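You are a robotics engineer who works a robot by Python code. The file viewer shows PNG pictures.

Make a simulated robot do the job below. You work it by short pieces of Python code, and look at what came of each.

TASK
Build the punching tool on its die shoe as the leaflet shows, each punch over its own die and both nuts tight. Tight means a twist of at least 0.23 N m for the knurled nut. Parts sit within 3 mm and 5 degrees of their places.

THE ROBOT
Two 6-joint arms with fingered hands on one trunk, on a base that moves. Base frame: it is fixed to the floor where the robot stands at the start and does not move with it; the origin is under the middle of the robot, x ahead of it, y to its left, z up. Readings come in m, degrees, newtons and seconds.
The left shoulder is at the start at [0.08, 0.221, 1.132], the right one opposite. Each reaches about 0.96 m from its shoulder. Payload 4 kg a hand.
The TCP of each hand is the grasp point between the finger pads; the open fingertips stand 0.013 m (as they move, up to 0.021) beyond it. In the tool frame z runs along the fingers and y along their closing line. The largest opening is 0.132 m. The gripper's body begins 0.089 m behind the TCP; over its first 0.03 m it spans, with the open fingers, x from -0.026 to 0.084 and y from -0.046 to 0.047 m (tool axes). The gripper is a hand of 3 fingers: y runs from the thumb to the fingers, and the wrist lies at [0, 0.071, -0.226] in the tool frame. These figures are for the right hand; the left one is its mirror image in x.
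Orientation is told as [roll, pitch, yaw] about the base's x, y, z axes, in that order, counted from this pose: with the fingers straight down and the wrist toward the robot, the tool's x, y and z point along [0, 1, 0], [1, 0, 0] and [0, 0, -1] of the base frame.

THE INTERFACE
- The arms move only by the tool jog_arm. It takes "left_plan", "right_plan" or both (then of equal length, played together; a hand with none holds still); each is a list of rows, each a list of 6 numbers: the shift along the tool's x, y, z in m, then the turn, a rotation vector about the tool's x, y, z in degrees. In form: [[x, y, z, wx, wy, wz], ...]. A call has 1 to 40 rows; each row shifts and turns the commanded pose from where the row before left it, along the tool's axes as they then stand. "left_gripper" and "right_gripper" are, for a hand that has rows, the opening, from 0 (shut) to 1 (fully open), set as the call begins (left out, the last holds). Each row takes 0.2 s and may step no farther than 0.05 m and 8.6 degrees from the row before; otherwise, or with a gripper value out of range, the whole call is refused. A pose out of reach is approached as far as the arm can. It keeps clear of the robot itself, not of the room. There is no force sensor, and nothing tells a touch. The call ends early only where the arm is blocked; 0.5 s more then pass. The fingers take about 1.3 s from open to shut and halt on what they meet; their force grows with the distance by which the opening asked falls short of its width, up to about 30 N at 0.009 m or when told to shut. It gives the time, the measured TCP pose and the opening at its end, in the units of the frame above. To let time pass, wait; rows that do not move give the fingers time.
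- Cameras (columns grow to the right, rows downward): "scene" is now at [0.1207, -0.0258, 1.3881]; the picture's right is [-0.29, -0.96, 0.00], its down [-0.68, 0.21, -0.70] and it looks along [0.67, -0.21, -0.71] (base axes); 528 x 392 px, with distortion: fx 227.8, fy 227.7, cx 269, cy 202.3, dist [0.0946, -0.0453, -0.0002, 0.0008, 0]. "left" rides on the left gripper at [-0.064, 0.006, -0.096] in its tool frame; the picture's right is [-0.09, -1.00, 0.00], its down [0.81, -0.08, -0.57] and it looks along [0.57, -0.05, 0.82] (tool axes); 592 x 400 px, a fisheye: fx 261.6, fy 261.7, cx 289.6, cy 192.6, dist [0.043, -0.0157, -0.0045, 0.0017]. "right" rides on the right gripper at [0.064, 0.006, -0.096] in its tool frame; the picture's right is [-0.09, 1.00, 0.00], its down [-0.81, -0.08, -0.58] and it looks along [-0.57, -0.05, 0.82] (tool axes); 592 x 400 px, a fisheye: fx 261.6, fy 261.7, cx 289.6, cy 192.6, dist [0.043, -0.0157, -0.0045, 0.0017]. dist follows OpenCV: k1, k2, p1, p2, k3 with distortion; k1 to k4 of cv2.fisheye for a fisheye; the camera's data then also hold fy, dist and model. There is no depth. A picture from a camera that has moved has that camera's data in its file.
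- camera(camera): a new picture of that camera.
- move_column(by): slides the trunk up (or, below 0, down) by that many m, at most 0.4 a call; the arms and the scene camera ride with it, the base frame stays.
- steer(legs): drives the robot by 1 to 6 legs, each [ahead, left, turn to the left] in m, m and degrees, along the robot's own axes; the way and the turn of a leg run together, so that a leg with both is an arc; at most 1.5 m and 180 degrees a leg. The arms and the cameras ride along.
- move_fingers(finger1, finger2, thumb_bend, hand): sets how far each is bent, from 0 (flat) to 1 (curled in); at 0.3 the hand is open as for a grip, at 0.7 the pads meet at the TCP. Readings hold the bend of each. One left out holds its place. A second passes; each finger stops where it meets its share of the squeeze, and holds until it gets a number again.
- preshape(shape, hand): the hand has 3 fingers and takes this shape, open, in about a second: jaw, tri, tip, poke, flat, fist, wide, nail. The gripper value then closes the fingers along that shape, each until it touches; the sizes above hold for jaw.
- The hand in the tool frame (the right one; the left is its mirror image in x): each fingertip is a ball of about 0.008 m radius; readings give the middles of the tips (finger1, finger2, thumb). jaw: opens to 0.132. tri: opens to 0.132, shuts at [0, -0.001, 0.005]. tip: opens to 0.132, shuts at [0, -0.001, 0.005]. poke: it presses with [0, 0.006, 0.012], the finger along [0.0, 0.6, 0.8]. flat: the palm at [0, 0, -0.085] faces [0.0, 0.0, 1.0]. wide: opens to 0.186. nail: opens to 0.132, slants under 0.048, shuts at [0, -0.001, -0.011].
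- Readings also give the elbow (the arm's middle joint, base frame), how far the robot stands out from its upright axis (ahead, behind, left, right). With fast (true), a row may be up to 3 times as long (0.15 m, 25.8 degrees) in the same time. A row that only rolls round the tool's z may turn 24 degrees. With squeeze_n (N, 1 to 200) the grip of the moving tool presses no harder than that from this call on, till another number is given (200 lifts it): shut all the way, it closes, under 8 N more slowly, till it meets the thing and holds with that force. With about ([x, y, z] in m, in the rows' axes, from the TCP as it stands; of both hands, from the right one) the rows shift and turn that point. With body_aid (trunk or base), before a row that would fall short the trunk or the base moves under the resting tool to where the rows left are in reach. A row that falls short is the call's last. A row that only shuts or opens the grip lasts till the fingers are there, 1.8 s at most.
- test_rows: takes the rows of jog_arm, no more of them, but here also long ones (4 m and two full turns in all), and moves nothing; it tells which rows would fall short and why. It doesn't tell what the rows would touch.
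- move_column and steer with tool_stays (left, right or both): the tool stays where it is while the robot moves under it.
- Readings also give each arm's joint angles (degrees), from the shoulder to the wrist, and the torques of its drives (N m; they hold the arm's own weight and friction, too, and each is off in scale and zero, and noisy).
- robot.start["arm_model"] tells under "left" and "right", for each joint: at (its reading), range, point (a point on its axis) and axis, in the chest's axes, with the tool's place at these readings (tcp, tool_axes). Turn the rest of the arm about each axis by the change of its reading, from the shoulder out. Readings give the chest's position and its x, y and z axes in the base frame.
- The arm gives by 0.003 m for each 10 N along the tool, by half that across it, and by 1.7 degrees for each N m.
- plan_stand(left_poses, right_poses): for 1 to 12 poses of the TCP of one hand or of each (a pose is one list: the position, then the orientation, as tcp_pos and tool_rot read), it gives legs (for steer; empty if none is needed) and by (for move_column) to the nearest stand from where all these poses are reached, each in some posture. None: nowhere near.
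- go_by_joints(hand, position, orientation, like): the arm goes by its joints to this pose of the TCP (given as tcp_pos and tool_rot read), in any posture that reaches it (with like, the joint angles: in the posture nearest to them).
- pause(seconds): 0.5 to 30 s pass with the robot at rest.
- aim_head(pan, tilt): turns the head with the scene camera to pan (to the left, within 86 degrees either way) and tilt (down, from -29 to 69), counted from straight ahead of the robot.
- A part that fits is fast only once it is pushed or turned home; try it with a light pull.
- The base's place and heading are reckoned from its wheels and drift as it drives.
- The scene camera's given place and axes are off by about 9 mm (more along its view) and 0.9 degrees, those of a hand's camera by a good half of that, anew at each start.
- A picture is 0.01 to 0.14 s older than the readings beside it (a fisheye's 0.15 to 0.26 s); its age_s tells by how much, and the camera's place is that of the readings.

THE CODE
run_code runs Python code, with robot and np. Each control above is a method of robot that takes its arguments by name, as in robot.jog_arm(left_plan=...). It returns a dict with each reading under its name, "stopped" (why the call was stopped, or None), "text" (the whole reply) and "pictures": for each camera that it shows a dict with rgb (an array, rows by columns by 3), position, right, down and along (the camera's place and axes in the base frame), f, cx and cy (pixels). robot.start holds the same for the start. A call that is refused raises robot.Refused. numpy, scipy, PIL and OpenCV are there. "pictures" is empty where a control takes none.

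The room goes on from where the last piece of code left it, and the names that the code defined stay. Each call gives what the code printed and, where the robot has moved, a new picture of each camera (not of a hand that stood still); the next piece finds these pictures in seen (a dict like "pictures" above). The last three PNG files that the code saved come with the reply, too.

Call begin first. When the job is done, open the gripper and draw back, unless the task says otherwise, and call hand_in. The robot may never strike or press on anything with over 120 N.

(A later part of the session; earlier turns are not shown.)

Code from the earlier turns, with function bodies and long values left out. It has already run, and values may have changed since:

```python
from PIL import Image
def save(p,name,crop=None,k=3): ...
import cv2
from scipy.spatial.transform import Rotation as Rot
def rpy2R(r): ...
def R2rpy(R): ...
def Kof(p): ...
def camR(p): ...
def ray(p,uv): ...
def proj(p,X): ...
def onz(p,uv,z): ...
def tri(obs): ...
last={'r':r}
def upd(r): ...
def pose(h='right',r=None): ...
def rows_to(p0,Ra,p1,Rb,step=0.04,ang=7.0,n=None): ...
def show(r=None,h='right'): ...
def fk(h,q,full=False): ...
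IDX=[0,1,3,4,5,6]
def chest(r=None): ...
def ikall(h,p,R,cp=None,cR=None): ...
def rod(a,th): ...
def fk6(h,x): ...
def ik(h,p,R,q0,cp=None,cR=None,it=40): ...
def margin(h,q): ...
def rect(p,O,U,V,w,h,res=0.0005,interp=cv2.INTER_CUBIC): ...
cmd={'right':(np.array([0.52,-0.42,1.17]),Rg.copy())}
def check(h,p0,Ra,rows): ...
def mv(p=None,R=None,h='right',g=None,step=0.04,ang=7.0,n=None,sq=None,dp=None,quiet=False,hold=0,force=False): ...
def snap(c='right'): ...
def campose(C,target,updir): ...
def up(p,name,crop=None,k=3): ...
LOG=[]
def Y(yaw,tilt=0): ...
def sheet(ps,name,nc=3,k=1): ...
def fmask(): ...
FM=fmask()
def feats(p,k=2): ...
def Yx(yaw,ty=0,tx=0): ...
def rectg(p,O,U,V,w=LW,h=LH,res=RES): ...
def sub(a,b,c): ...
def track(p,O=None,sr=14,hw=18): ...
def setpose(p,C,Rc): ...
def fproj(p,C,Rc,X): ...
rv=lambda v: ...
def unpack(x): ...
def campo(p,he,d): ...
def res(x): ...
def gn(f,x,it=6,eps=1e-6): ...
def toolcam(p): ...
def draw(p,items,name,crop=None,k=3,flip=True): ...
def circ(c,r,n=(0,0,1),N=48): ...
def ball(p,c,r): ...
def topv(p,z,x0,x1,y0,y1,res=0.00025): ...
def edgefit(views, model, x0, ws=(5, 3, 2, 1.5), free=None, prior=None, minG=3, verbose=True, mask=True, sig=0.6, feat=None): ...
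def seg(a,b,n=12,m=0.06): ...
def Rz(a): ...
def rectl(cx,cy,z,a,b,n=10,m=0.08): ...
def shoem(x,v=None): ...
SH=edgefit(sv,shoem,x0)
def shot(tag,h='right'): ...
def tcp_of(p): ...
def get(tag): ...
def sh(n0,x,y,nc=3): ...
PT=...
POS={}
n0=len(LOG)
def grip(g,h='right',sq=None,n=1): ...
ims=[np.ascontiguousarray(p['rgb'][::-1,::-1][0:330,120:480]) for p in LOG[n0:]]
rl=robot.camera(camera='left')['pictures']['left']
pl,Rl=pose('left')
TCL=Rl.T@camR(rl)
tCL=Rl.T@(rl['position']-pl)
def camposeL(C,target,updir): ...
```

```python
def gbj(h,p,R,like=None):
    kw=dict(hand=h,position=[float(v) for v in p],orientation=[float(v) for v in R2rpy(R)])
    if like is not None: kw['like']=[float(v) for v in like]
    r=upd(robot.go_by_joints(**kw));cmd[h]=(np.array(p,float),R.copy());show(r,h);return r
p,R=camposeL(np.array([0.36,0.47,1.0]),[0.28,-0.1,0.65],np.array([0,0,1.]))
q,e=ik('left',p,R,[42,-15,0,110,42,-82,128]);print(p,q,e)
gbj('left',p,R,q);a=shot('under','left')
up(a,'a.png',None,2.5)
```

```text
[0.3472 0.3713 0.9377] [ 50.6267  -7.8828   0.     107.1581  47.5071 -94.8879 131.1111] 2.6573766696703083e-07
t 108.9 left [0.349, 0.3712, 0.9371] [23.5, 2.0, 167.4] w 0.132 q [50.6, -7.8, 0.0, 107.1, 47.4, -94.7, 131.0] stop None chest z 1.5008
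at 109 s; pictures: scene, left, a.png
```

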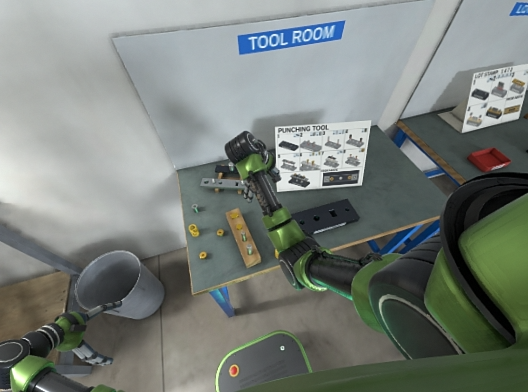

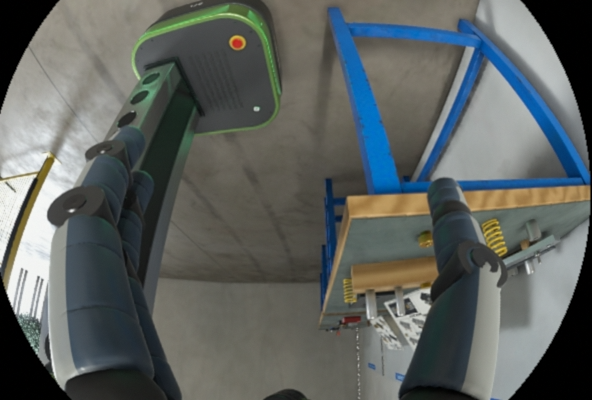

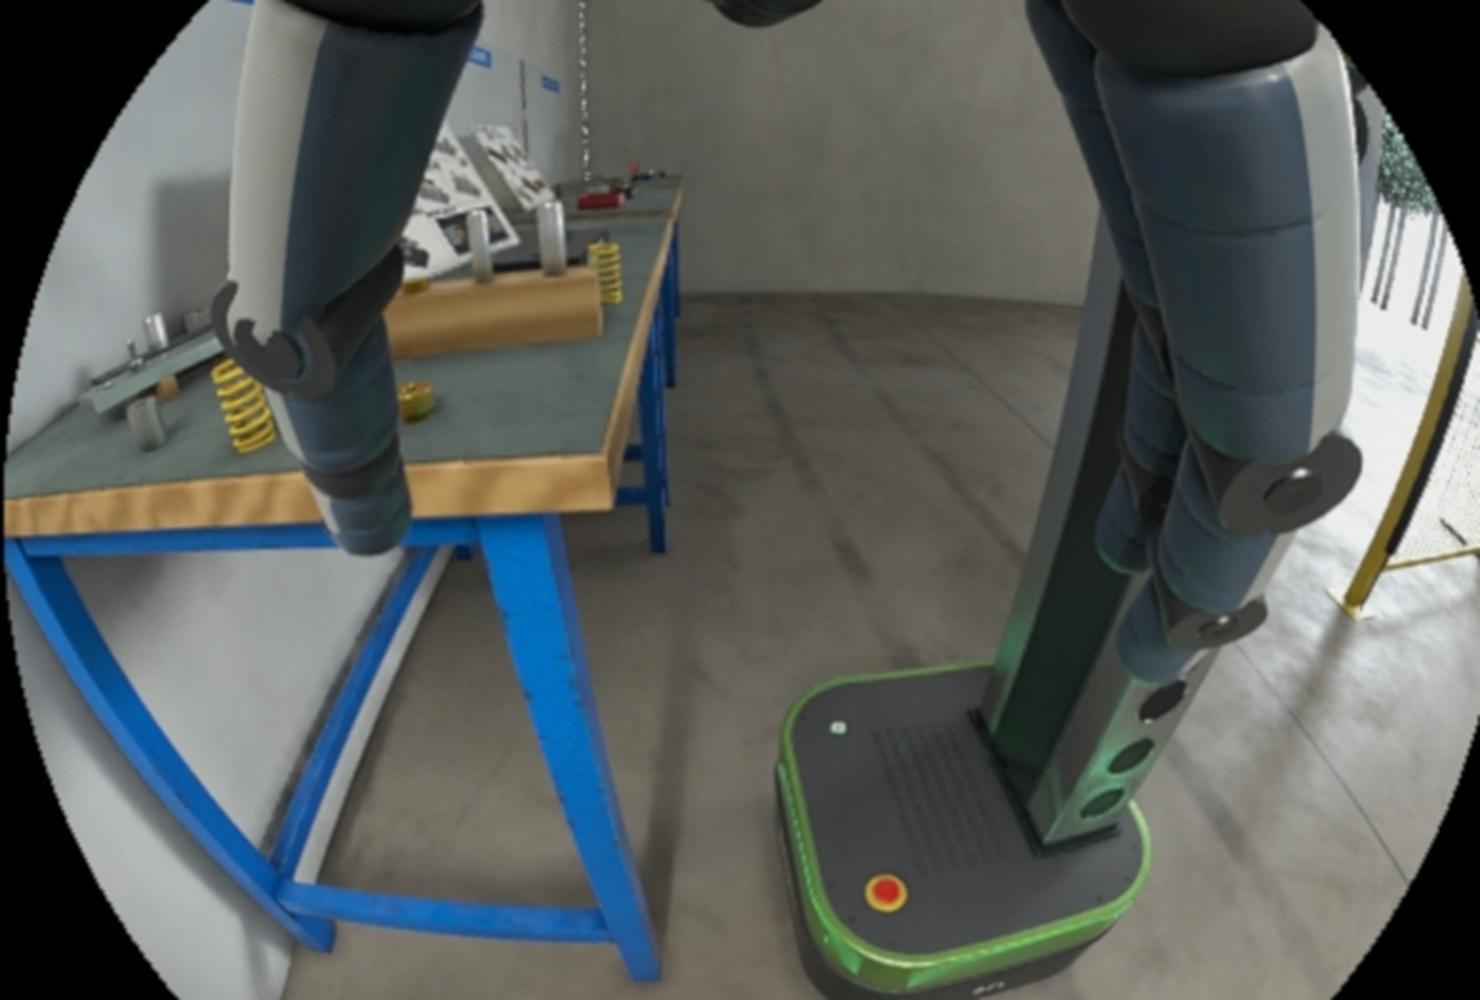

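```python
a=get('under')
for n_,uv in (('legL',(640,980)),('legR',(657,550))): print(n_,onz(a,(591-uv[0]/2.5,399-uv[1]/2.5),0))
for uv in ((785,760),(800,880),(900,965),(860,680)): print('base',onz(a,(591-uv[0]/2.5,399-uv[1]/2.5),0.25))
D=POS['rdie']
mv([0.70,0.0,1.03],Y(125),g=0.5)
n0=len(LOG)
for p,R in [([D[0]-0.01,D[1]-0.01,0.95],Y(150)),([D[0]+0.01,D[1]+0.0,0.94],Y(110)),([D[0],D[1],0.925],Y(130))]:
    mv(p,R);shot('rd')
sheet(LOG[n0:],'a.png')
```

```text
legL [0.4769 0.1164 0.    ]
legR [ 0.4162 -1.0147  0.    ]
base [ 0.2357 -0.0939  0.25  ]
base [0.2498 0.0953 0.25  ]
base [0.1593 0.2281 0.25  ]
base [ 0.09  -0.232  0.25 ]
at [0.7009 0.0006 1.029 ] [  0.    0.2 124.7] err mm [ 0.9  0.6 -1. ] deg [-0.2 -0.1 -0.3] w 0.0656 q [-26.0, 46.0, 48.0, -40.0, -87.0, -100.0] cz 1.5008
Traceback (most recent call last):
  File "code27", line 9, in <module>
    mv(p,R);shot('rd')
    ~~^^^^^
  File "code11", line 23, in mv
    if q is None and not force: raise Exception('path unreachable')
                                ^^^^^^^^^^^^^^^^^^^^^^^^^^^^^^^^^^^
Exception: path unreachable
at 112 s; pictures: scene, right
```

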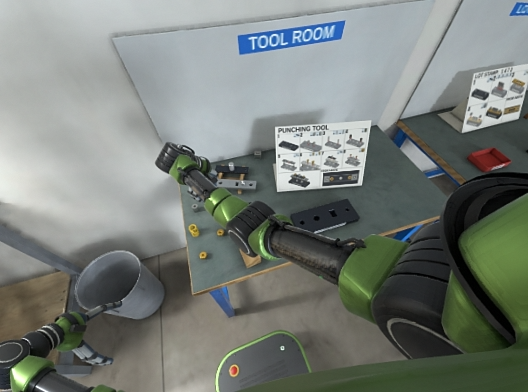

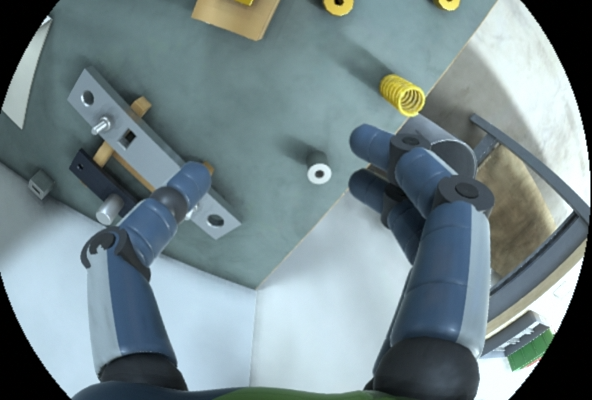

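```python
def reach(h,p,R,bx,by,cz,hd=0):
    seeds=[[0,30,0,70,-35,-90,-110],[0,30,0,70,35,-90,110]]
    best=None
    for q0 in seeds:
        q,e=ik(h,p,R,q0,np.array([bx,by,cz]),Rz(hd))
        if e<1e-3 and (best is None or margin(h,q)>best[0]): best=(round(margin(h,q)),q[IDX].round().astype(int).tolist(),round(float(fk6(h,q[IDX])[3][2][2]+cz),2))
    return best
def shoe(y,z=0,x=0): return SH[:3]+Rz(SH[3])@np.array([x,y,z])
for bx,by,cz in [(0.1,0,1.45),(0.12,0,1.45),(0.1,0.05,1.48),(0.12,0.05,1.5)]:
    print(bx,by,cz)
    for nm,p,yaws in [('rdie',[.758,.076,.88],(110,130,150)),('pocket',shoe(0.04,0.01),(88,110)),('pilR',shoe(-0.108,0.13),(88,110)),('thick',[.455,-.085,1.02],(110,130,150))]:
        print('  ',nm,[reach('right',p,Y(y),bx,by,cz) for y in yaws])
```

```text
0.1 0 1.45
   rdie [None, None, (32, [-33, 44, 34, -39, -64, -104], 1.21)]
   pocket [(26, [20, -3, 107, -38, -89, -112], 1.07), (37, [22, -7, 110, -30, -76, -132], 1.07)]
   pilR [(21, [39, 12, 109, -31, -94, -137], 1.09), (16, [42, 9, 113, -18, -86, -156], 1.09)]
   thick [None, None, (10, [-38, -9, 135, -38, -105, -129], 1.07)]
0.12 0 1.45
   rdie [None, (27, [-34, 47, 29, -41, -76, -85], 1.22), (42, [-34, 39, 44, -38, -68, -106], 1.18)]
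   pocket [(26, [21, -6, 110, -38, -89, -113], 1.07), (34, [23, -10, 113, -29, -75, -133], 1.07)]
   pilR [(21, [41, 10, 112, -30, -94, -138], 1.09), (14, [44, 7, 115, -17, -86, -158], 1.08)]
   thick [None, None, (9, [-41, -12, 137, -39, -106, -127], 1.08)]
0.1 0.05 1.48
   rdie [None, (15, [-29, 50, 17, -44, -66, -83], 1.27), (37, [-29, 39, 39, -39, -61, -107], 1.21)]
   pocket [(34, [27, -1, 99, -36, -81, -114], 1.1), (36, [29, -4, 102, -27, -68, -136], 1.1)]
   pilR [(29, [44, 15, 100, -29, -86, -137], 1.13), (13, [47, 12, 103, -15, -78, -159], 1.12)]
   thick [None, (7, [-31, -12, 133, -42, -108, -117], 1.11), (11, [-29, -16, 136, -34, -95, -131], 1.11)]
0.12 0.05 1.5
   rdie [None, (23, [-30, 44, 25, -43, -68, -84], 1.26), (40, [-30, 35, 42, -39, -61, -106], 1.22)]
   pocket [(37, [28, -3, 98, -36, -78, -114], 1.12), (36, [31, -7, 102, -27, -65, -136], 1.12)]
   pilR [(32, [46, 12, 100, -28, -83, -138], 1.14), (12, [48, 10, 103, -14, -76, -160], 1.14)]
   thick [None, (9, [-33, -16, 132, -41, -106, -112], 1.13), (12, [-32, -20, 135, -34, -93, -127], 1.14)]
at 112 s; pictures: none, as the robot has not moved
```

```python
def drive(legs,**kw):
    b0=np.array(last['r']['robot x, y, heading'])
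    r=upd(robot.steer(legs=legs,**kw));b1=np.array(r['robot x, y, heading'])
    print('base',b0,'->',b1,r['stopped'])
    for h in cmd:
        p,R=cmd[h];Rr=Rz(b1[2]-b0[2]);pn=np.r_[b1[:2],0]+Rr@(p-np.r_[b0[:2],0]);cmd[h]=(pn,Rr@R)
        print(h,'resid',np.round((pose(h)[0]-pn)*1000,1))
    return r
def column(by):
    r=upd(robot.move_column(by=by))
    for h in cmd:
        p,R=cmd[h];cmd[h]=(p+[0,0,by],R);print(h,'resid',np.round((pose(h)[0]-cmd[h][0])*1000,1))
    print(r['chest position'],r['stopped'])
mv([0.62,-0.02,1.06],Y(130))
drive([[0.11,0.03,0]])
column(-0.02)
n0=len(LOG)
for p,R in [([D[0]-0.01,D[1]-0.01,0.96],Y(155)),([D[0]+0.005,D[1]+0.0,0.95],Y(125)),([D[0],D[1],0.925],Y(140))]:
    mv(p,R);shot('rd')
sheet(LOG[n0:],'a.png')
```

```text
at [ 0.6215 -0.0181  1.0597] [  0.1  -0.2 129.9] err mm [ 1.5  1.9 -0.3] deg [ 0.1  0.2 -0.1] w 0.0657 q [-27.0, 30.0, 81.0, -39.0, -99.0, -113.0] cz 1.5016
base [ 0.0034 -0.0018 -0.1   ] -> [0.1064 0.0292 0.1   ] None
right resid [ 5.3 -3.7  0.3]
left resid [ 5.9 -1.7  0.1]
right resid [ 5.4 -2.7 -0.3]
left resid [ 7.8 -1.7 -0.5]
[0.1129, 0.0313, 1.4815] None
at [0.7541 0.0648 0.9603] [  0.   -0.2 154.7] err mm [ 5.7 -1.1  0.3] deg [ 0.1  0.2 -0.3] w 0.0657 q [-30.0, 32.0, 65.0, -33.0, -74.0, -122.0] cz 1.4817
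at [0.7702 0.0721 0.9498] [  0.   -0.3 124.5] err mm [ 6.8 -3.8 -0.2] deg [ 0.2  0.2 -0.5] w 0.0657 q [-31.0, 44.0, 42.0, -40.0, -84.0, -90.0] cz 1.4824
at [0.7642 0.0732 0.9245] [  0.4  -0.1 139.6] err mm [ 5.8 -2.7 -0.5] deg [-0.2  0.3 -0.4] w 0.0657 q [-31.0, 40.0, 46.0, -39.0, -75.0, -102.0] cz 1.4824
at 122 s; pictures: scene, right, left, a.png
```

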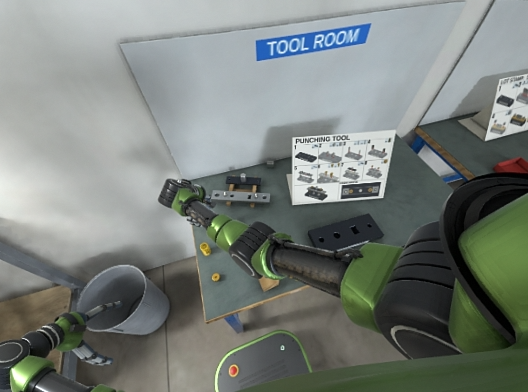

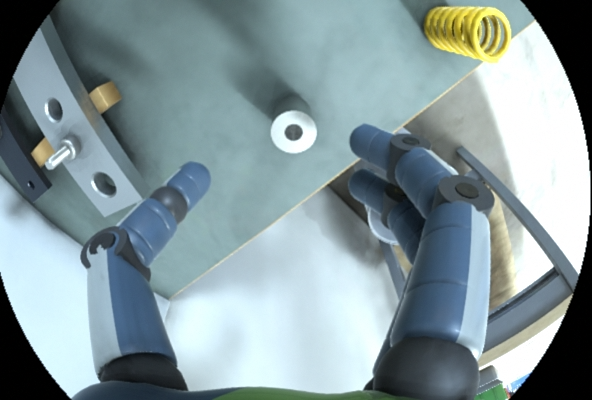

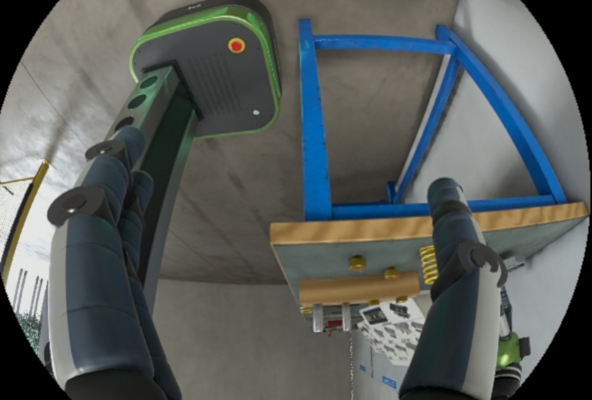

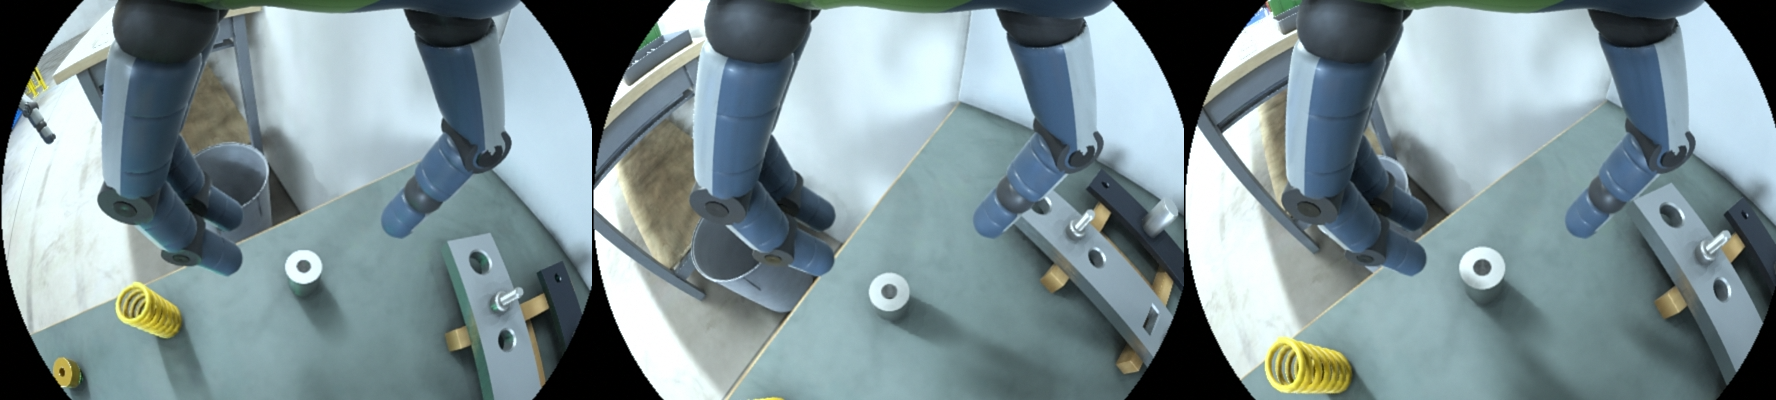

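```python
def resync(ps,h='right'):
    d=np.mean([tcp_of(p)[0]-p['cmd'][0] for p in ps],0)
    w=np.mean([Rot.from_matrix(tcp_of(p)[1]@p['cmd'][1].T).as_rotvec() for p in ps],0)
    cmd[h]=(cmd[h][0]+d,rv(w)@cmd[h][1]);print('resync',np.round(d*1000,1),np.round(np.degrees(w),2))
resync(LOG[n0:])
for p in LOG[n0:]: p['mask']=None
X,e=tri([sh(n0,303,266),sh(n0,889,291),sh(n0,1482,267)]);print(X,e)
def ringm(x,v=None): return [circ(x[:3],x[3],N=32),circ(x[:3],x[4],N=16)]
RD=edgefit(LOG[n0:],ringm,np.r_[X,0.012,0.0045],ws=(3,2,1.5));print(RD)
ims=[]
for p in LOG[n0:]:
    u=proj(p,RD[:3]).astype(int);ims.append(draw(p,[(l,(255,0,0)) for l in ringm(RD)]+[(circ([RD[0],RD[1],0.85],RD[3]),(0,255,0))],None,(u[0]-40,u[1]-55,u[0]+40,u[1]+35),6))
Image.fromarray(np.hstack(ims)).save('a.png')
```

```text
resync [ 6.1 -2.9 -0.2] [ 0.09  0.19 -0.34]
[0.7551 0.0737 0.8907] [0.5, 1.1, 1.1]
edgefit n 137 med|r| 0.38
[0.7551 0.0738 0.8912 0.0128 0.0049]
at 122 s; pictures: a.png
```

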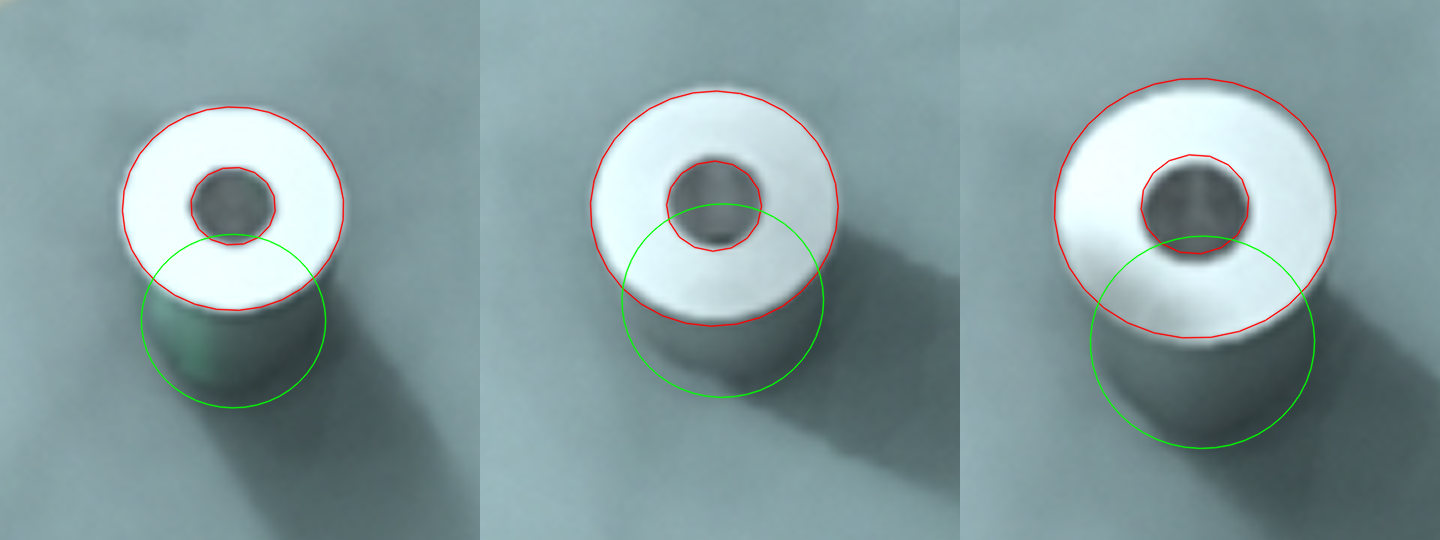

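```python
sv=[get('sv%d'%i) for i in range(5)]
R1=edgefit(sv,ringm,np.r_[POS['rdie'],0.013,0.005],ws=(2,1.5,1));print(R1)
for z in (0.880,0.883,0.886):
    print(edgefit(LOG[n0:],ringm,np.r_[onz(LOG[-1],proj(LOG[-1],RD[:3]),z),0.0133,0.005],ws=(3,2,1.5),free=[0,1,3,4]))
# table height by texture correlation
def hp(p,z,box):
    g=cv2.cvtColor(topv(p,z,*box,res=0.0007),cv2.COLOR_RGB2GRAY).astype(np.float32);return cv2.GaussianBlur(g,(0,0),2)-cv2.GaussianBlur(g,(0,0),8)
box=(0.58,0.65,-0.48,-0.36)
for pa,pb in (('shoe1','shoe2'),('shoe0','cal0'),('shoe6','cal3')):
    sc=[(np.corrcoef(hp(get(pa),z,box).ravel(),hp(get(pb),z,box).ravel())[0,1],z) for z in np.arange(0.835,0.865,0.001)]
    print(pa,pb,max(sc))
```

```text
edgefit n 230 med|r| 0.21
[0.7578 0.0762 0.8844 0.0131 0.0048]
edgefit n 108 med|r| 0.34
[0.7576 0.0766 0.88   0.0136 0.0053]
edgefit n 126 med|r| 0.37
[0.7568 0.0757 0.883  0.0133 0.0052]
edgefit n 141 med|r| 0.47
[0.756  0.0749 0.886  0.013  0.0051]
shoe1 shoe2 (np.float64(0.8835899010876963), np.float64(0.851))
shoe0 cal0 (np.float64(0.0930490854814702), np.float64(0.85))
shoe6 cal3 (np.float64(0.43376994012662246), np.float64(0.845))
at 122 s; pictures: none, as the robot has not moved
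```

```python
def yoff(r): return (r+0.008-np.sqrt((r+0.008)**2-0.012**2))/2-0.0006
R=Y(140);c=np.array([0.7565,0.0754,0.8835])
mv(c-R[:,1]*yoff(0.013)+[0,0,0.015],R,g=0.32);mv(c-R[:,1]*yoff(0.013),R,step=0.008)
a=shot('pre');a['mask']=None
x=edgefit([a],ringm,[c[0],c[1],0.884,0.0131,0.005],ws=(4,2,1.5),free=[0,1]);pt,Rt=tcp_of(a);print(x,'in tool',Rt.T@(x[:3]-pt))
draw(a,[(l,(255,0,0)) for l in ringm(x)],'a.png',(180,60,400,240),5)
```

```text
at [0.7582 0.075  0.8994] [  0.    0.1 140. ] err mm [0.7 0.4 0.9] deg [-0.1 -0.1  0. ] w 0.0378 q [-31.0, 39.0, 42.0, -40.0, -71.0, -99.0] cz 1.4824
at [0.7587 0.0754 0.8841] [  0.    0.1 140. ] err mm [1.2 0.8 0.6] deg [-0.1 -0.1  0. ] w 0.0414 q [-31.0, 41.0, 37.0, -41.0, -68.0, -96.0] cz 1.4824
edgefit n 48 med|r| 0.42
[0.7569 0.076  0.884  0.0131 0.005 ] in tool [-0.0003  0.0013  0.    ]
at 125 s; pictures: scene, right, a.png
```

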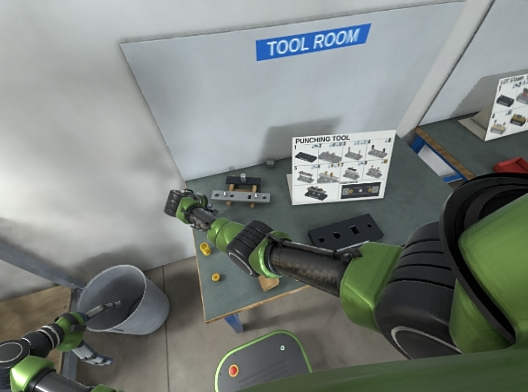

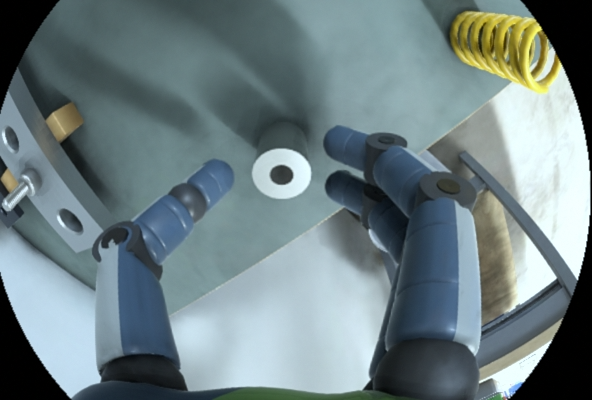

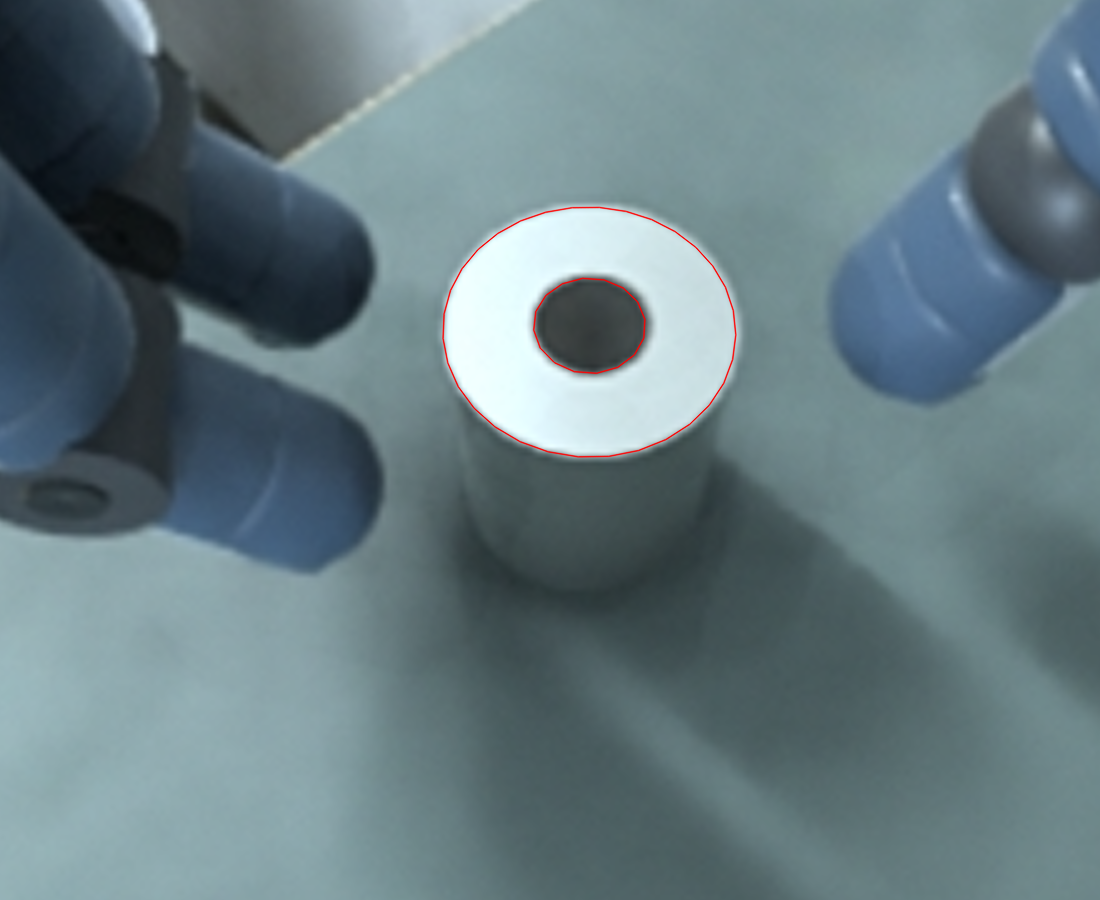

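```python
mv(dp=[0,0,-0.0015])
r=grip(0,sq=15);a=shot('closed');print(a['w'],a['tips'])
mv(dp=[0,0,0.024],step=0.008);mv(dp=[0,0,0.05]);b=shot('lifted');print(b['w'],b['tips'])
def crop(p,box=(200,60,380,230),k=4,items=()): return draw(p,list(items),None,box,k)
Image.fromarray(np.hstack([crop(get('pre')),crop(a),crop(b)])).save('a.png')
```

```text
at [0.7575 0.0751 0.882 ] [  0.    0.1 140. ] err mm [0.  0.5 0. ] deg [-0.1 -0.1  0. ] w 0.0414 q [-31.0, 41.0, 36.0, -41.0, -68.0, -96.0] cz 1.4824
0.0188 [[ 0.0119  0.0176  0.005 ]
 [-0.0127  0.0166  0.0051]
 [ 0.0005 -0.0176  0.0025]]
at [0.758  0.0739 0.9063] [  0.    0.2 140. ] err mm [ 0.5 -0.7  0.3] deg [-0.1 -0.2  0. ] w 0.0182 q [-31.0, 38.0, 45.0, -40.0, -73.0, -100.0] cz 1.4824
at [0.7582 0.0746 0.9558] [  0.    0.1 140. ] err mm [ 0.7  0.  -0.2] deg [-0.1 -0.1  0. ] w 0.0182 q [-31.0, 37.0, 56.0, -38.0, -80.0, -106.0] cz 1.4824
0.0182 [[ 0.0122  0.0169  0.0052]
 [-0.0114  0.0159  0.0045]
 [ 0.0005 -0.0176  0.0025]]
at 130 s; pictures: scene, right
```

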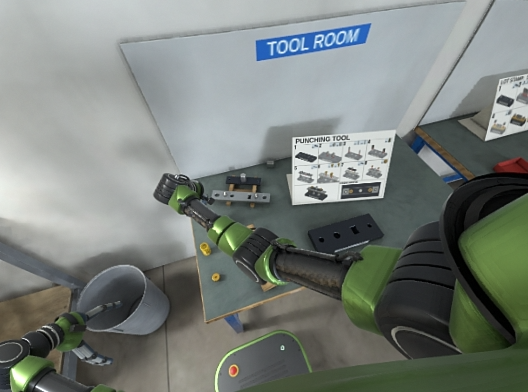

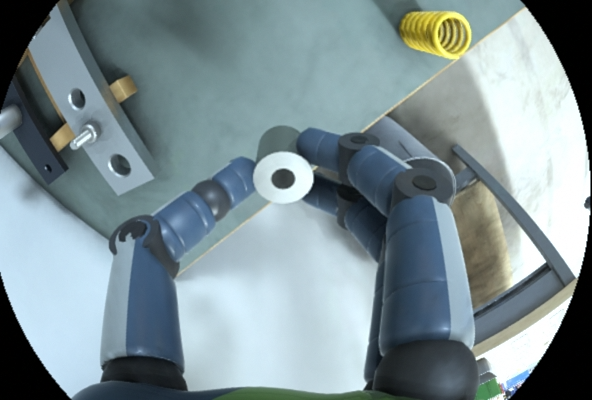

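```python
def axis_of(x): 
    a=np.array([x[0],x[1],1.]);return a/np.linalg.norm(a)
def sil(v,c0,a,r,t0,t1,n=8):
    d=c0-v['position'];d=d-a*(a@d);L=np.linalg.norm(d);d/=L;e=np.cross(a,d);sn=r/L;cs=np.sqrt(1-sn*sn)
    return [seg(c0+r*(-d*sn+sg*e*cs)+a*t0,c0+r*(-d*sn+sg*e*cs)+a*t1,n,0) for sg in (1,-1)]
def arc(v,c0,a,r,half=70,near=True,n=14):
    d=v['position']-c0;d=d-a*(a@d);d/=np.linalg.norm(d);e=np.cross(a,d);t=np.radians(np.linspace(-half,half,n+1))
    if not near: d=-d
    return c0+r*(np.outer(np.cos(t),d)+np.outer(np.sin(t),e))
def diem(x,v):
    a=axis_of(x[3:5]);c=x[:3]
    return [circ(c,x[5],a,32),circ(c,x[6],a,16),arc(v,c+a*x[7],a,x[5])]+sil(v,c,a,x[5],0.015,x[7])
ims=[]
for tg in ('pre','closed','lifted'):
    q=toolcam(get(tg));q['mask']=None
    x=edgefit([q],diem,[0,0.001,-0.002,0,0,0.0131,0.005,0.034],ws=(4,2,1.5),free=[0,1,2,3,4],minG=2,prior=lambda y:[(y[2]+0.002)/0.002]);print(tg,x)
    ims.append(crop(q,(220,100,350,220),4,[(l,(255,0,0)) for l in diem(x,q)]))
Image.fromarray(np.hstack(ims)).save('c.png')
```

```text
edgefit n 70 med|r| 0.2
pre [ 0.0001  0.0012 -0.0007 -0.021  -0.0007  0.0131  0.005   0.034 ]
edgefit n 71 med|r| 0.26
closed [-0.      0.0023 -0.0041 -0.0261 -0.0371  0.0131  0.005   0.034 ]
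edgefit n 75 med|r| 0.2
lifted [-0.      0.0019 -0.004  -0.0427 -0.0354  0.0131  0.005   0.034 ]
at 130 s; pictures: c.png
```

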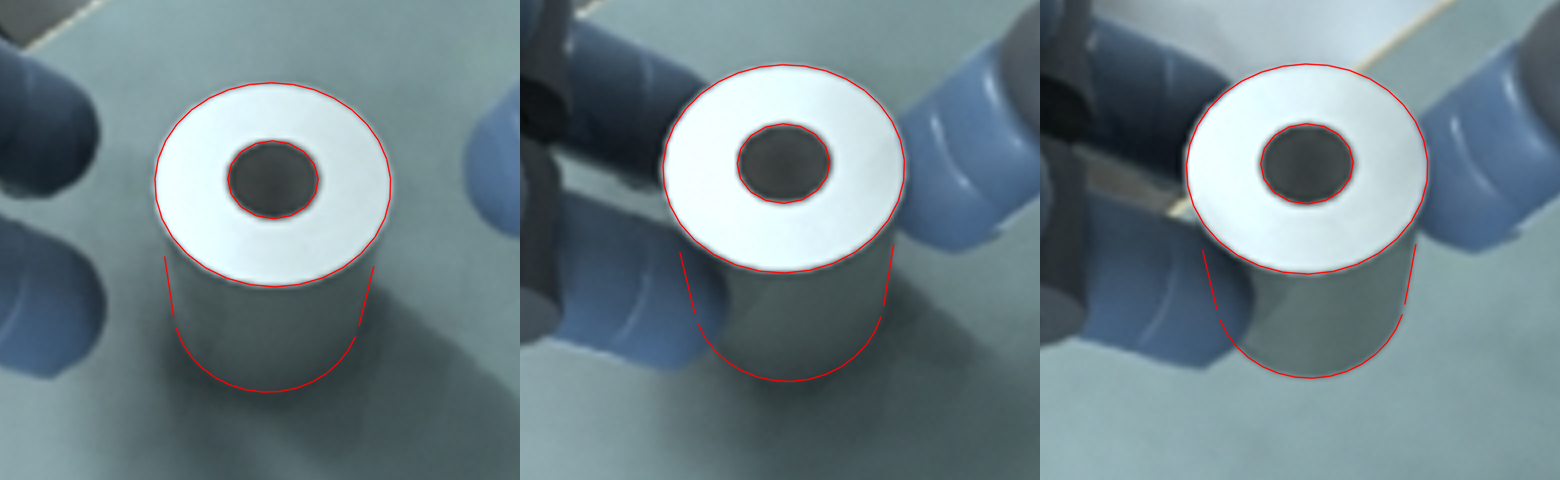

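```python
HELD=dict(c=np.array([0,0.0019,-0.004]),a=axis_of([-0.005,-0.036]),L=0.033)
def closedmask(x0=240,x1=330,y0=105):
    m=FM.copy()
    cv2.fillPoly(m,[np.array([(90,400),(90,220),(190,170),(x0-15,145),(x0,y0),(x1+15,y0),(385,120),(465,165),(490,400)],np.int32)],0);return m
def upright(yaw,a):
    # tool orientation with the given yaw such that tool-frame axis a points straight down
    R=Y(yaw);v=np.cross(a,[0,0,1.]);n=np.linalg.norm(v)
    return R@(rod(v/n,np.arcsin(n)) if n>1e-9 else np.eye(3))
def place_pose(target,yaw,H_,L=None):
    R=upright(yaw,H_['a']);b=H_['c']+H_['a']*(H_['L'] if L is None else L)
    return np.array(target)-R@b,R
def fitshoe(views,free=(0,1,3),ws=(8,5,3,2,1.5),x0=None):
    x=edgefit(views,shoem,SH if x0 is None else x0,ws=ws,free=list(free));print('shoe',x[:4]);return x
mv([0.70,0.02,1.05],Y(135));mv([0.55,-0.30,1.05],Y(100))
p,R=place_pose(shoe(0.04,0.06),90,HELD);mv(p,R);a=shot('rd_hi');a['mask']=closedmask()
p,R=place_pose(shoe(0.04,0.012),90,HELD);mv(p,R);b=shot('rd_lo');b['mask']=closedmask(y0=90)
xa=fitshoe([a]);xb=fitshoe([b],x0=xa)
Image.fromarray(np.vstack([draw(v,[(l,(255,0,0)) for l in shoem(x_)],None,(0,0,592,240),2.5) for v,x_ in((a,xa),(b,xb))])).save('a.png')
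```

```text
at [0.7006 0.0189 1.0507] [ -0.1   0.2 135.2] err mm [ 0.6 -1.1  0.7] deg [-0.1 -0.2  0.2] w 0.0036 q [-30.0, 27.0, 89.0, -39.0, -100.0, -118.0] cz 1.4824
at [ 0.5518 -0.3     1.0492] [  0.    0.1 100.2] err mm [ 1.8  0.  -0.8] deg [-0.1 -0.   0.2] w 0.0 q [6.0, 2.0, 124.0, -40.0, -107.0, -125.0] cz 1.4807
at [ 0.5124 -0.4142  0.9688] [ 0.4 -2.1 89.9] err mm [ 0.5 -1.  -0.9] deg [ 0.   0.1 -0.1] w 0.0 q [26.0, -1.0, 113.0, -34.0, -92.0, -124.0] cz 1.4807
at [ 0.512  -0.4136  0.9211] [ 0.3 -2.  90. ] err mm [ 0.1 -0.4 -0.6] deg [-0.1  0.   0. ] w 0.0 q [26.0, -3.0, 107.0, -34.0, -86.0, -119.0] cz 1.4807
edgefit n 117 med|r| 0.28
shoe [ 0.5097 -0.4512  0.8807 -2.1927]
edgefit n 96 med|r| 0.27
shoe [ 0.5099 -0.4517  0.8807 -2.2095]
at 138 s; pictures: scene, right, a.png
```

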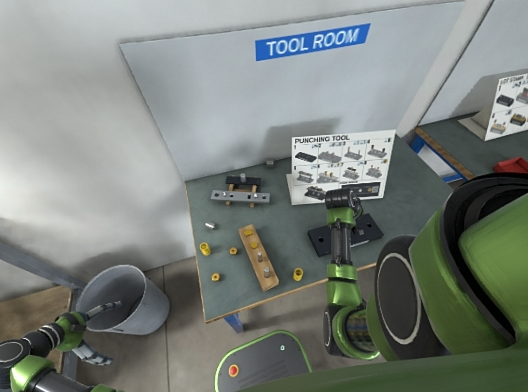

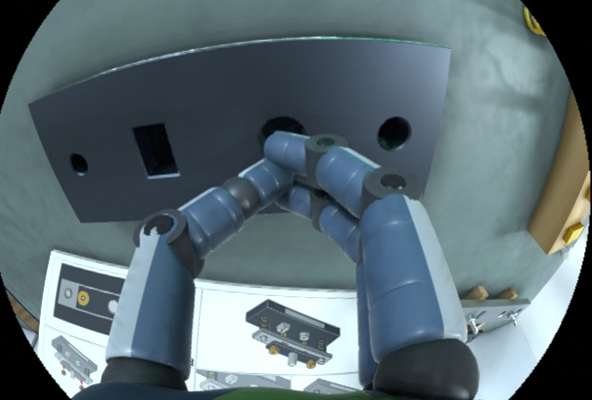

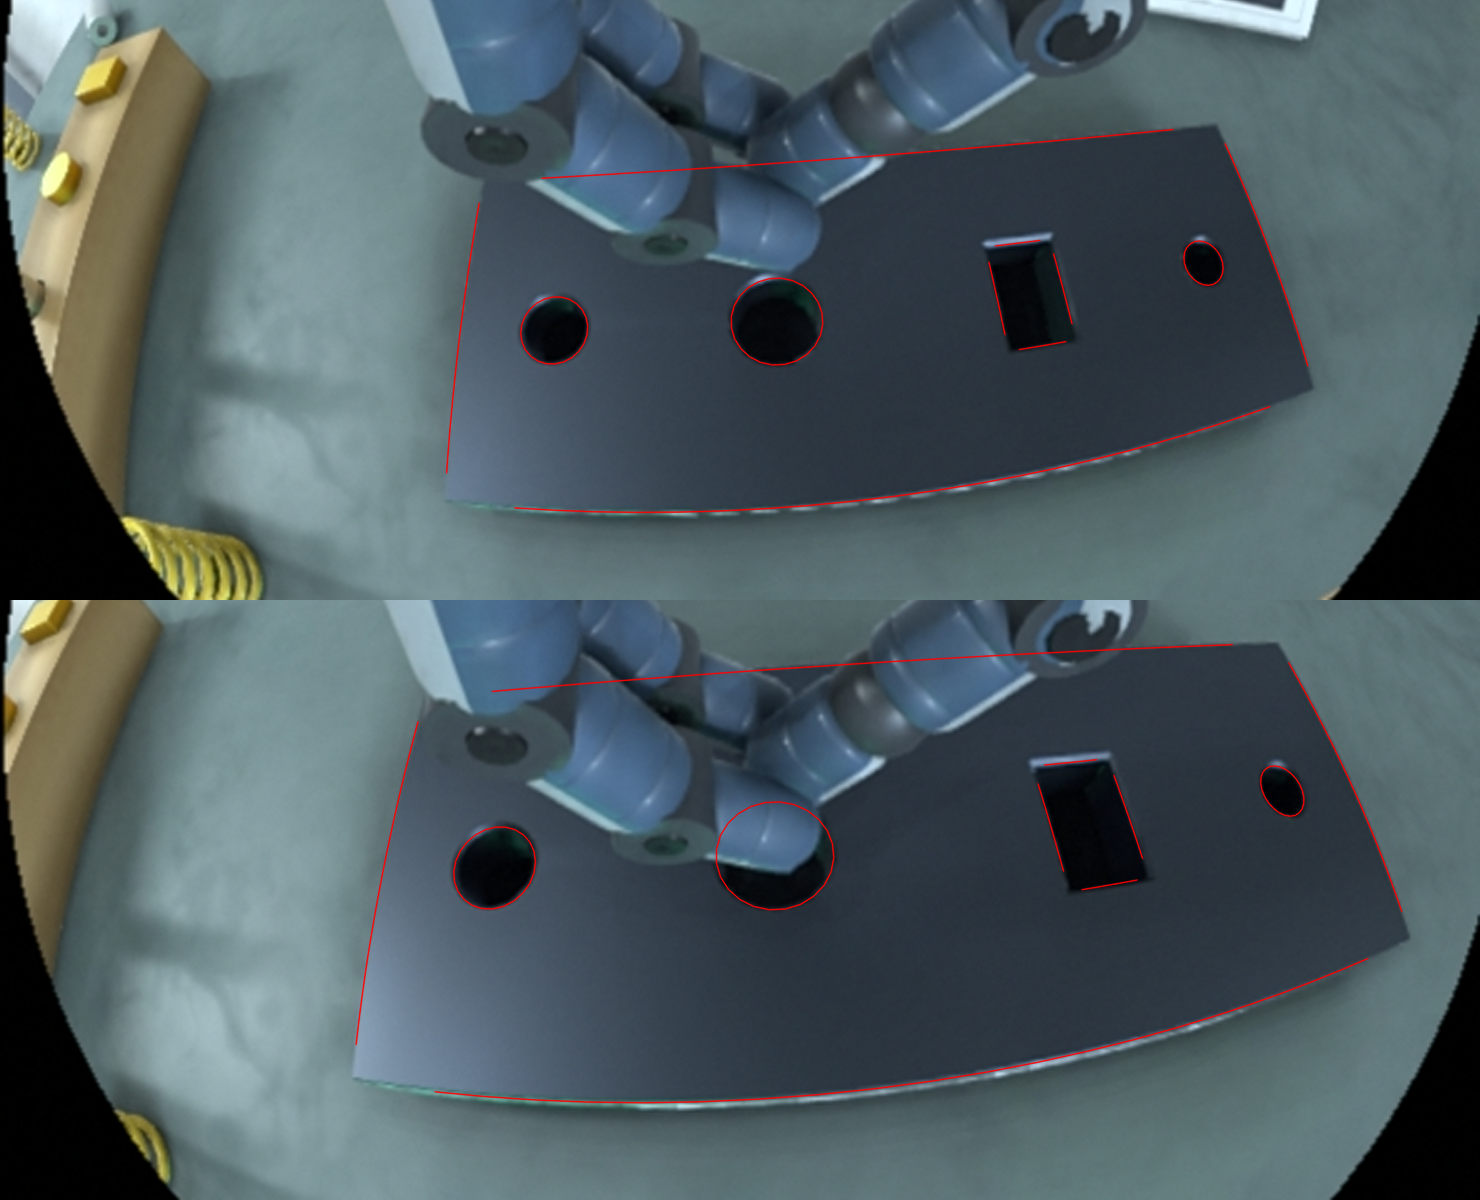

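```python
SH[:2]=(xa[:2]+xb[:2])/2;SH[3]=-2.22
g0=onz(seen['scene'],(210,226),0.863);g1=onz(seen['scene'],(204,245),0.905);print(g0,g1)
mv(dp=[0,0,0.12],g=0.5);mv([0.62,-0.05,1.04],Y(125))
n0=len(LOG)
for p,R in [([0.68,0.02,0.98],Y(125)),([0.77,0.08,0.97],Y(140)),([0.74,0.0,0.96],Y(110,-20))]:
    mv(p,R);shot('rdl')
sheet(LOG[n0:],'a.png')
```

```text
[0.751  0.0743 0.863 ] [0.6507 0.1088 0.905 ]
at [ 0.5106 -0.4137  1.0411] [ 0.3 -2.  89.8] err mm [-1.3 -0.5 -0.6] deg [-0.1  0.  -0.2] w 0.0655 q [26.0, 3.0, 122.0, -34.0, -103.0, -131.0] cz 1.4807
at [ 0.6203 -0.0497  1.04  ] [  0.5   0.  124.8] err mm [0.3 0.3 0. ] deg [-0.3  0.4 -0.2] w 0.0652 q [-27.0, 13.0, 107.0, -42.0, -108.0, -116.0] cz 1.4807
at [0.6788 0.0188 0.9788] [  0.5   0.  124.8] err mm [-1.2 -1.2 -1.2] deg [-0.3  0.4 -0.2] w 0.0652 q [-31.0, 23.0, 82.0, -41.0, -99.0, -103.0] cz 1.481
at [0.7706 0.0785 0.9691] [  0.2  -0.1 140. ] err mm [ 0.6 -1.5 -0.9] deg [-0.1  0.2  0. ] w 0.0652 q [-31.0, 40.0, 53.0, -38.0, -80.0, -107.0] cz 1.481
at [ 0.7403 -0.0011  0.9594] [-19.8   0.1 109.9] err mm [ 0.3 -1.1 -0.6] deg [-0.2  0.2 -0.1] w 0.0652 q [-27.0, 20.0, 81.0, -42.0, -88.0, -79.0] cz 1.481
at 148 s; pictures: scene, right, a.png
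```

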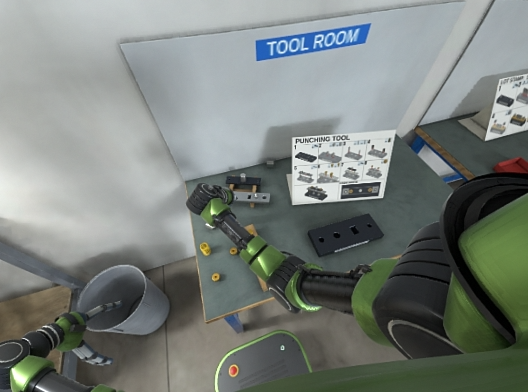

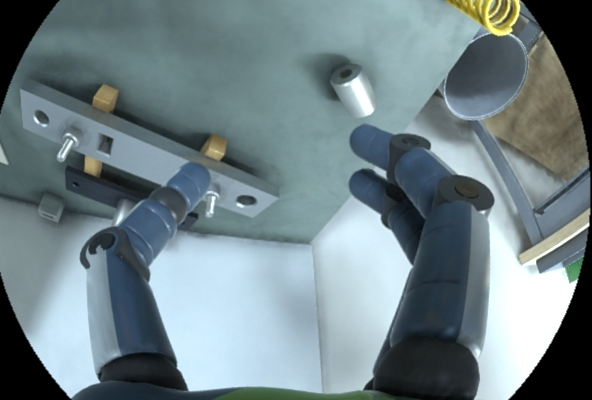

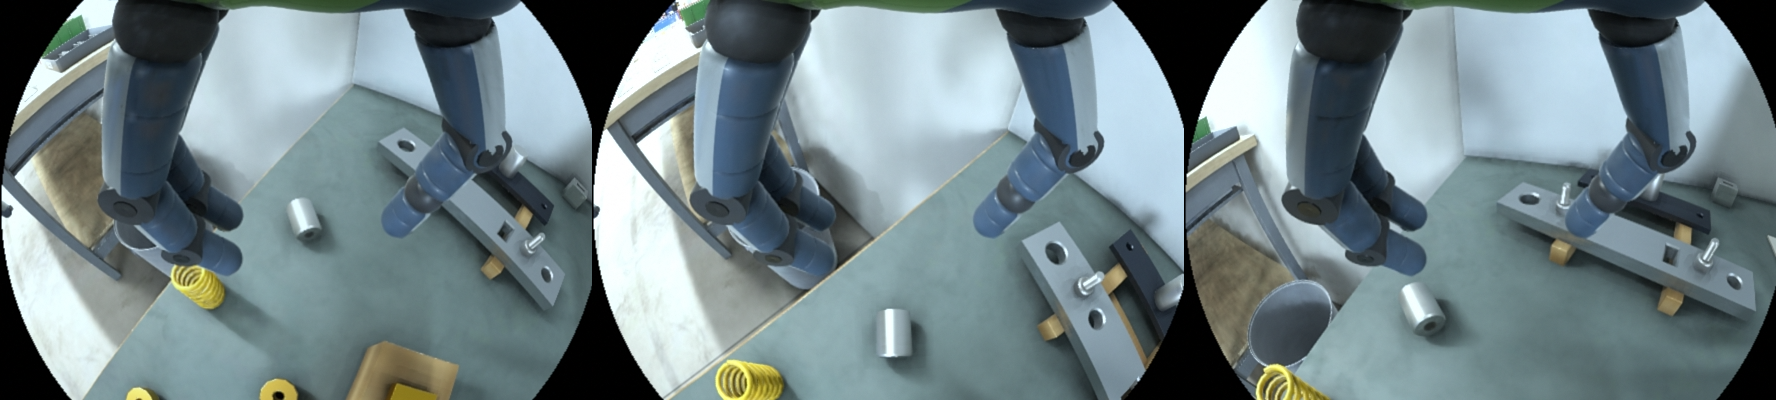

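```python
vs=LOG[n0:n0+3]
def lyingm(x,v):
    a=np.array([np.cos(np.radians(x[3])),np.sin(np.radians(x[3])),0]);c=x[:3];r=x[4];L=x[5]
    e0=c-a*L/2;e1=c+a*L/2;ls=sil(v,c,a,r,-L/2+0.002,L/2-0.002)
    return ls+[arc(v,e0,a,r,70),arc(v,e1,a,r,70)]
X,e=tri([sh(n0,304,217),sh(n0,894,332),sh(n0,1423,308)]);print(X,e)
for v in vs: v['mask']=None
LY=edgefit(vs,lyingm,np.r_[X,50,0.013,0.033],ws=(4,2,1.5));print(LY)
ims=[]
for p in vs:
    u=proj(p,LY[:3]).astype(int);ims.append(draw(p,[(l,(255,0,0)) for l in lyingm(LY,p)][:0],None,(u[0]-40,u[1]-40,u[0]+40,u[1]+40),6))
Image.fromarray(np.hstack(ims)).save('a.png')
mv([0.62,-0.12,1.06],Y(120))
for C in ([0.86,0.23,1.0],[0.82,0.22,1.0]):
  for u_ in ([0,0,1.],[0,0,-1.],[1,-1,0.],[-1,1,0.]):
    p,R=camposeL(np.array(C),LY[:3],np.array(u_));print(C,u_,p,R2rpy(R).round(),[q.round(0) for q in ikall('left',p,R)])
```

```text
[0.7447 0.0595 0.8639] [1.1, 1.6, 1.8]
edgefit n 116 med|r| 0.32
[ 0.7428  0.0589  0.8636 46.5076  0.0131  0.0351]
at [ 0.6193 -0.1203  1.0596] [  0.   -0.1 120.1] err mm [-0.7 -0.3 -0.4] deg [0.1 0.1 0.1] w 0.0652 q [-18.0, 12.0, 113.0, -42.0, -109.0, -122.0] cz 1.481
[0.86, 0.23, 1.0] [0, 0, 1.0] [0.8059 0.1491 0.9342] [ 22.   2. 141.] [array([   1.,   41.,    0.,   41., -135.,   66.,  -46.]), array([  1.,  41.,   0.,  41.,  45., -66., 134.])]
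[0.86, 0.23, 1.0] [0, 0, -1.0] [0.8032 0.149  0.9368] [-92.  -5. -34.] []
[0.86, 0.23, 1.0] [1, -1, 0.0] [0.8038 0.1504 0.9345] [ -19.  -58. -144.] []
[0.86, 0.23, 1.0] [-1, 1, 0.0] [0.8053 0.1477 0.9365] [-49.  52.  39.] []
[0.82, 0.22, 1.0] [0, 0, 1.0] [0.781  0.1362 0.9276] [ 18.   2. 149.] [array([  -2.,   30.,    0.,   61., -144.,   63.,  -32.]), array([ -2.,  30.,   0.,  61.,  36., -63., 148.])]
[0.82, 0.22, 1.0] [0, 0, -1.0] [0.7783 0.1355 0.93  ] [-88.  -5. -26.] []
[0.82, 0.22, 1.0] [1, -1, 0.0] [0.7789 0.1371 0.9277] [ -13.  -53. -143.] []
[0.82, 0.22, 1.0] [-1, 1, 0.0] [0.7804 0.1345 0.9299] [-54.  47.  40.] []
at 149 s; pictures: scene, right, a.png
```

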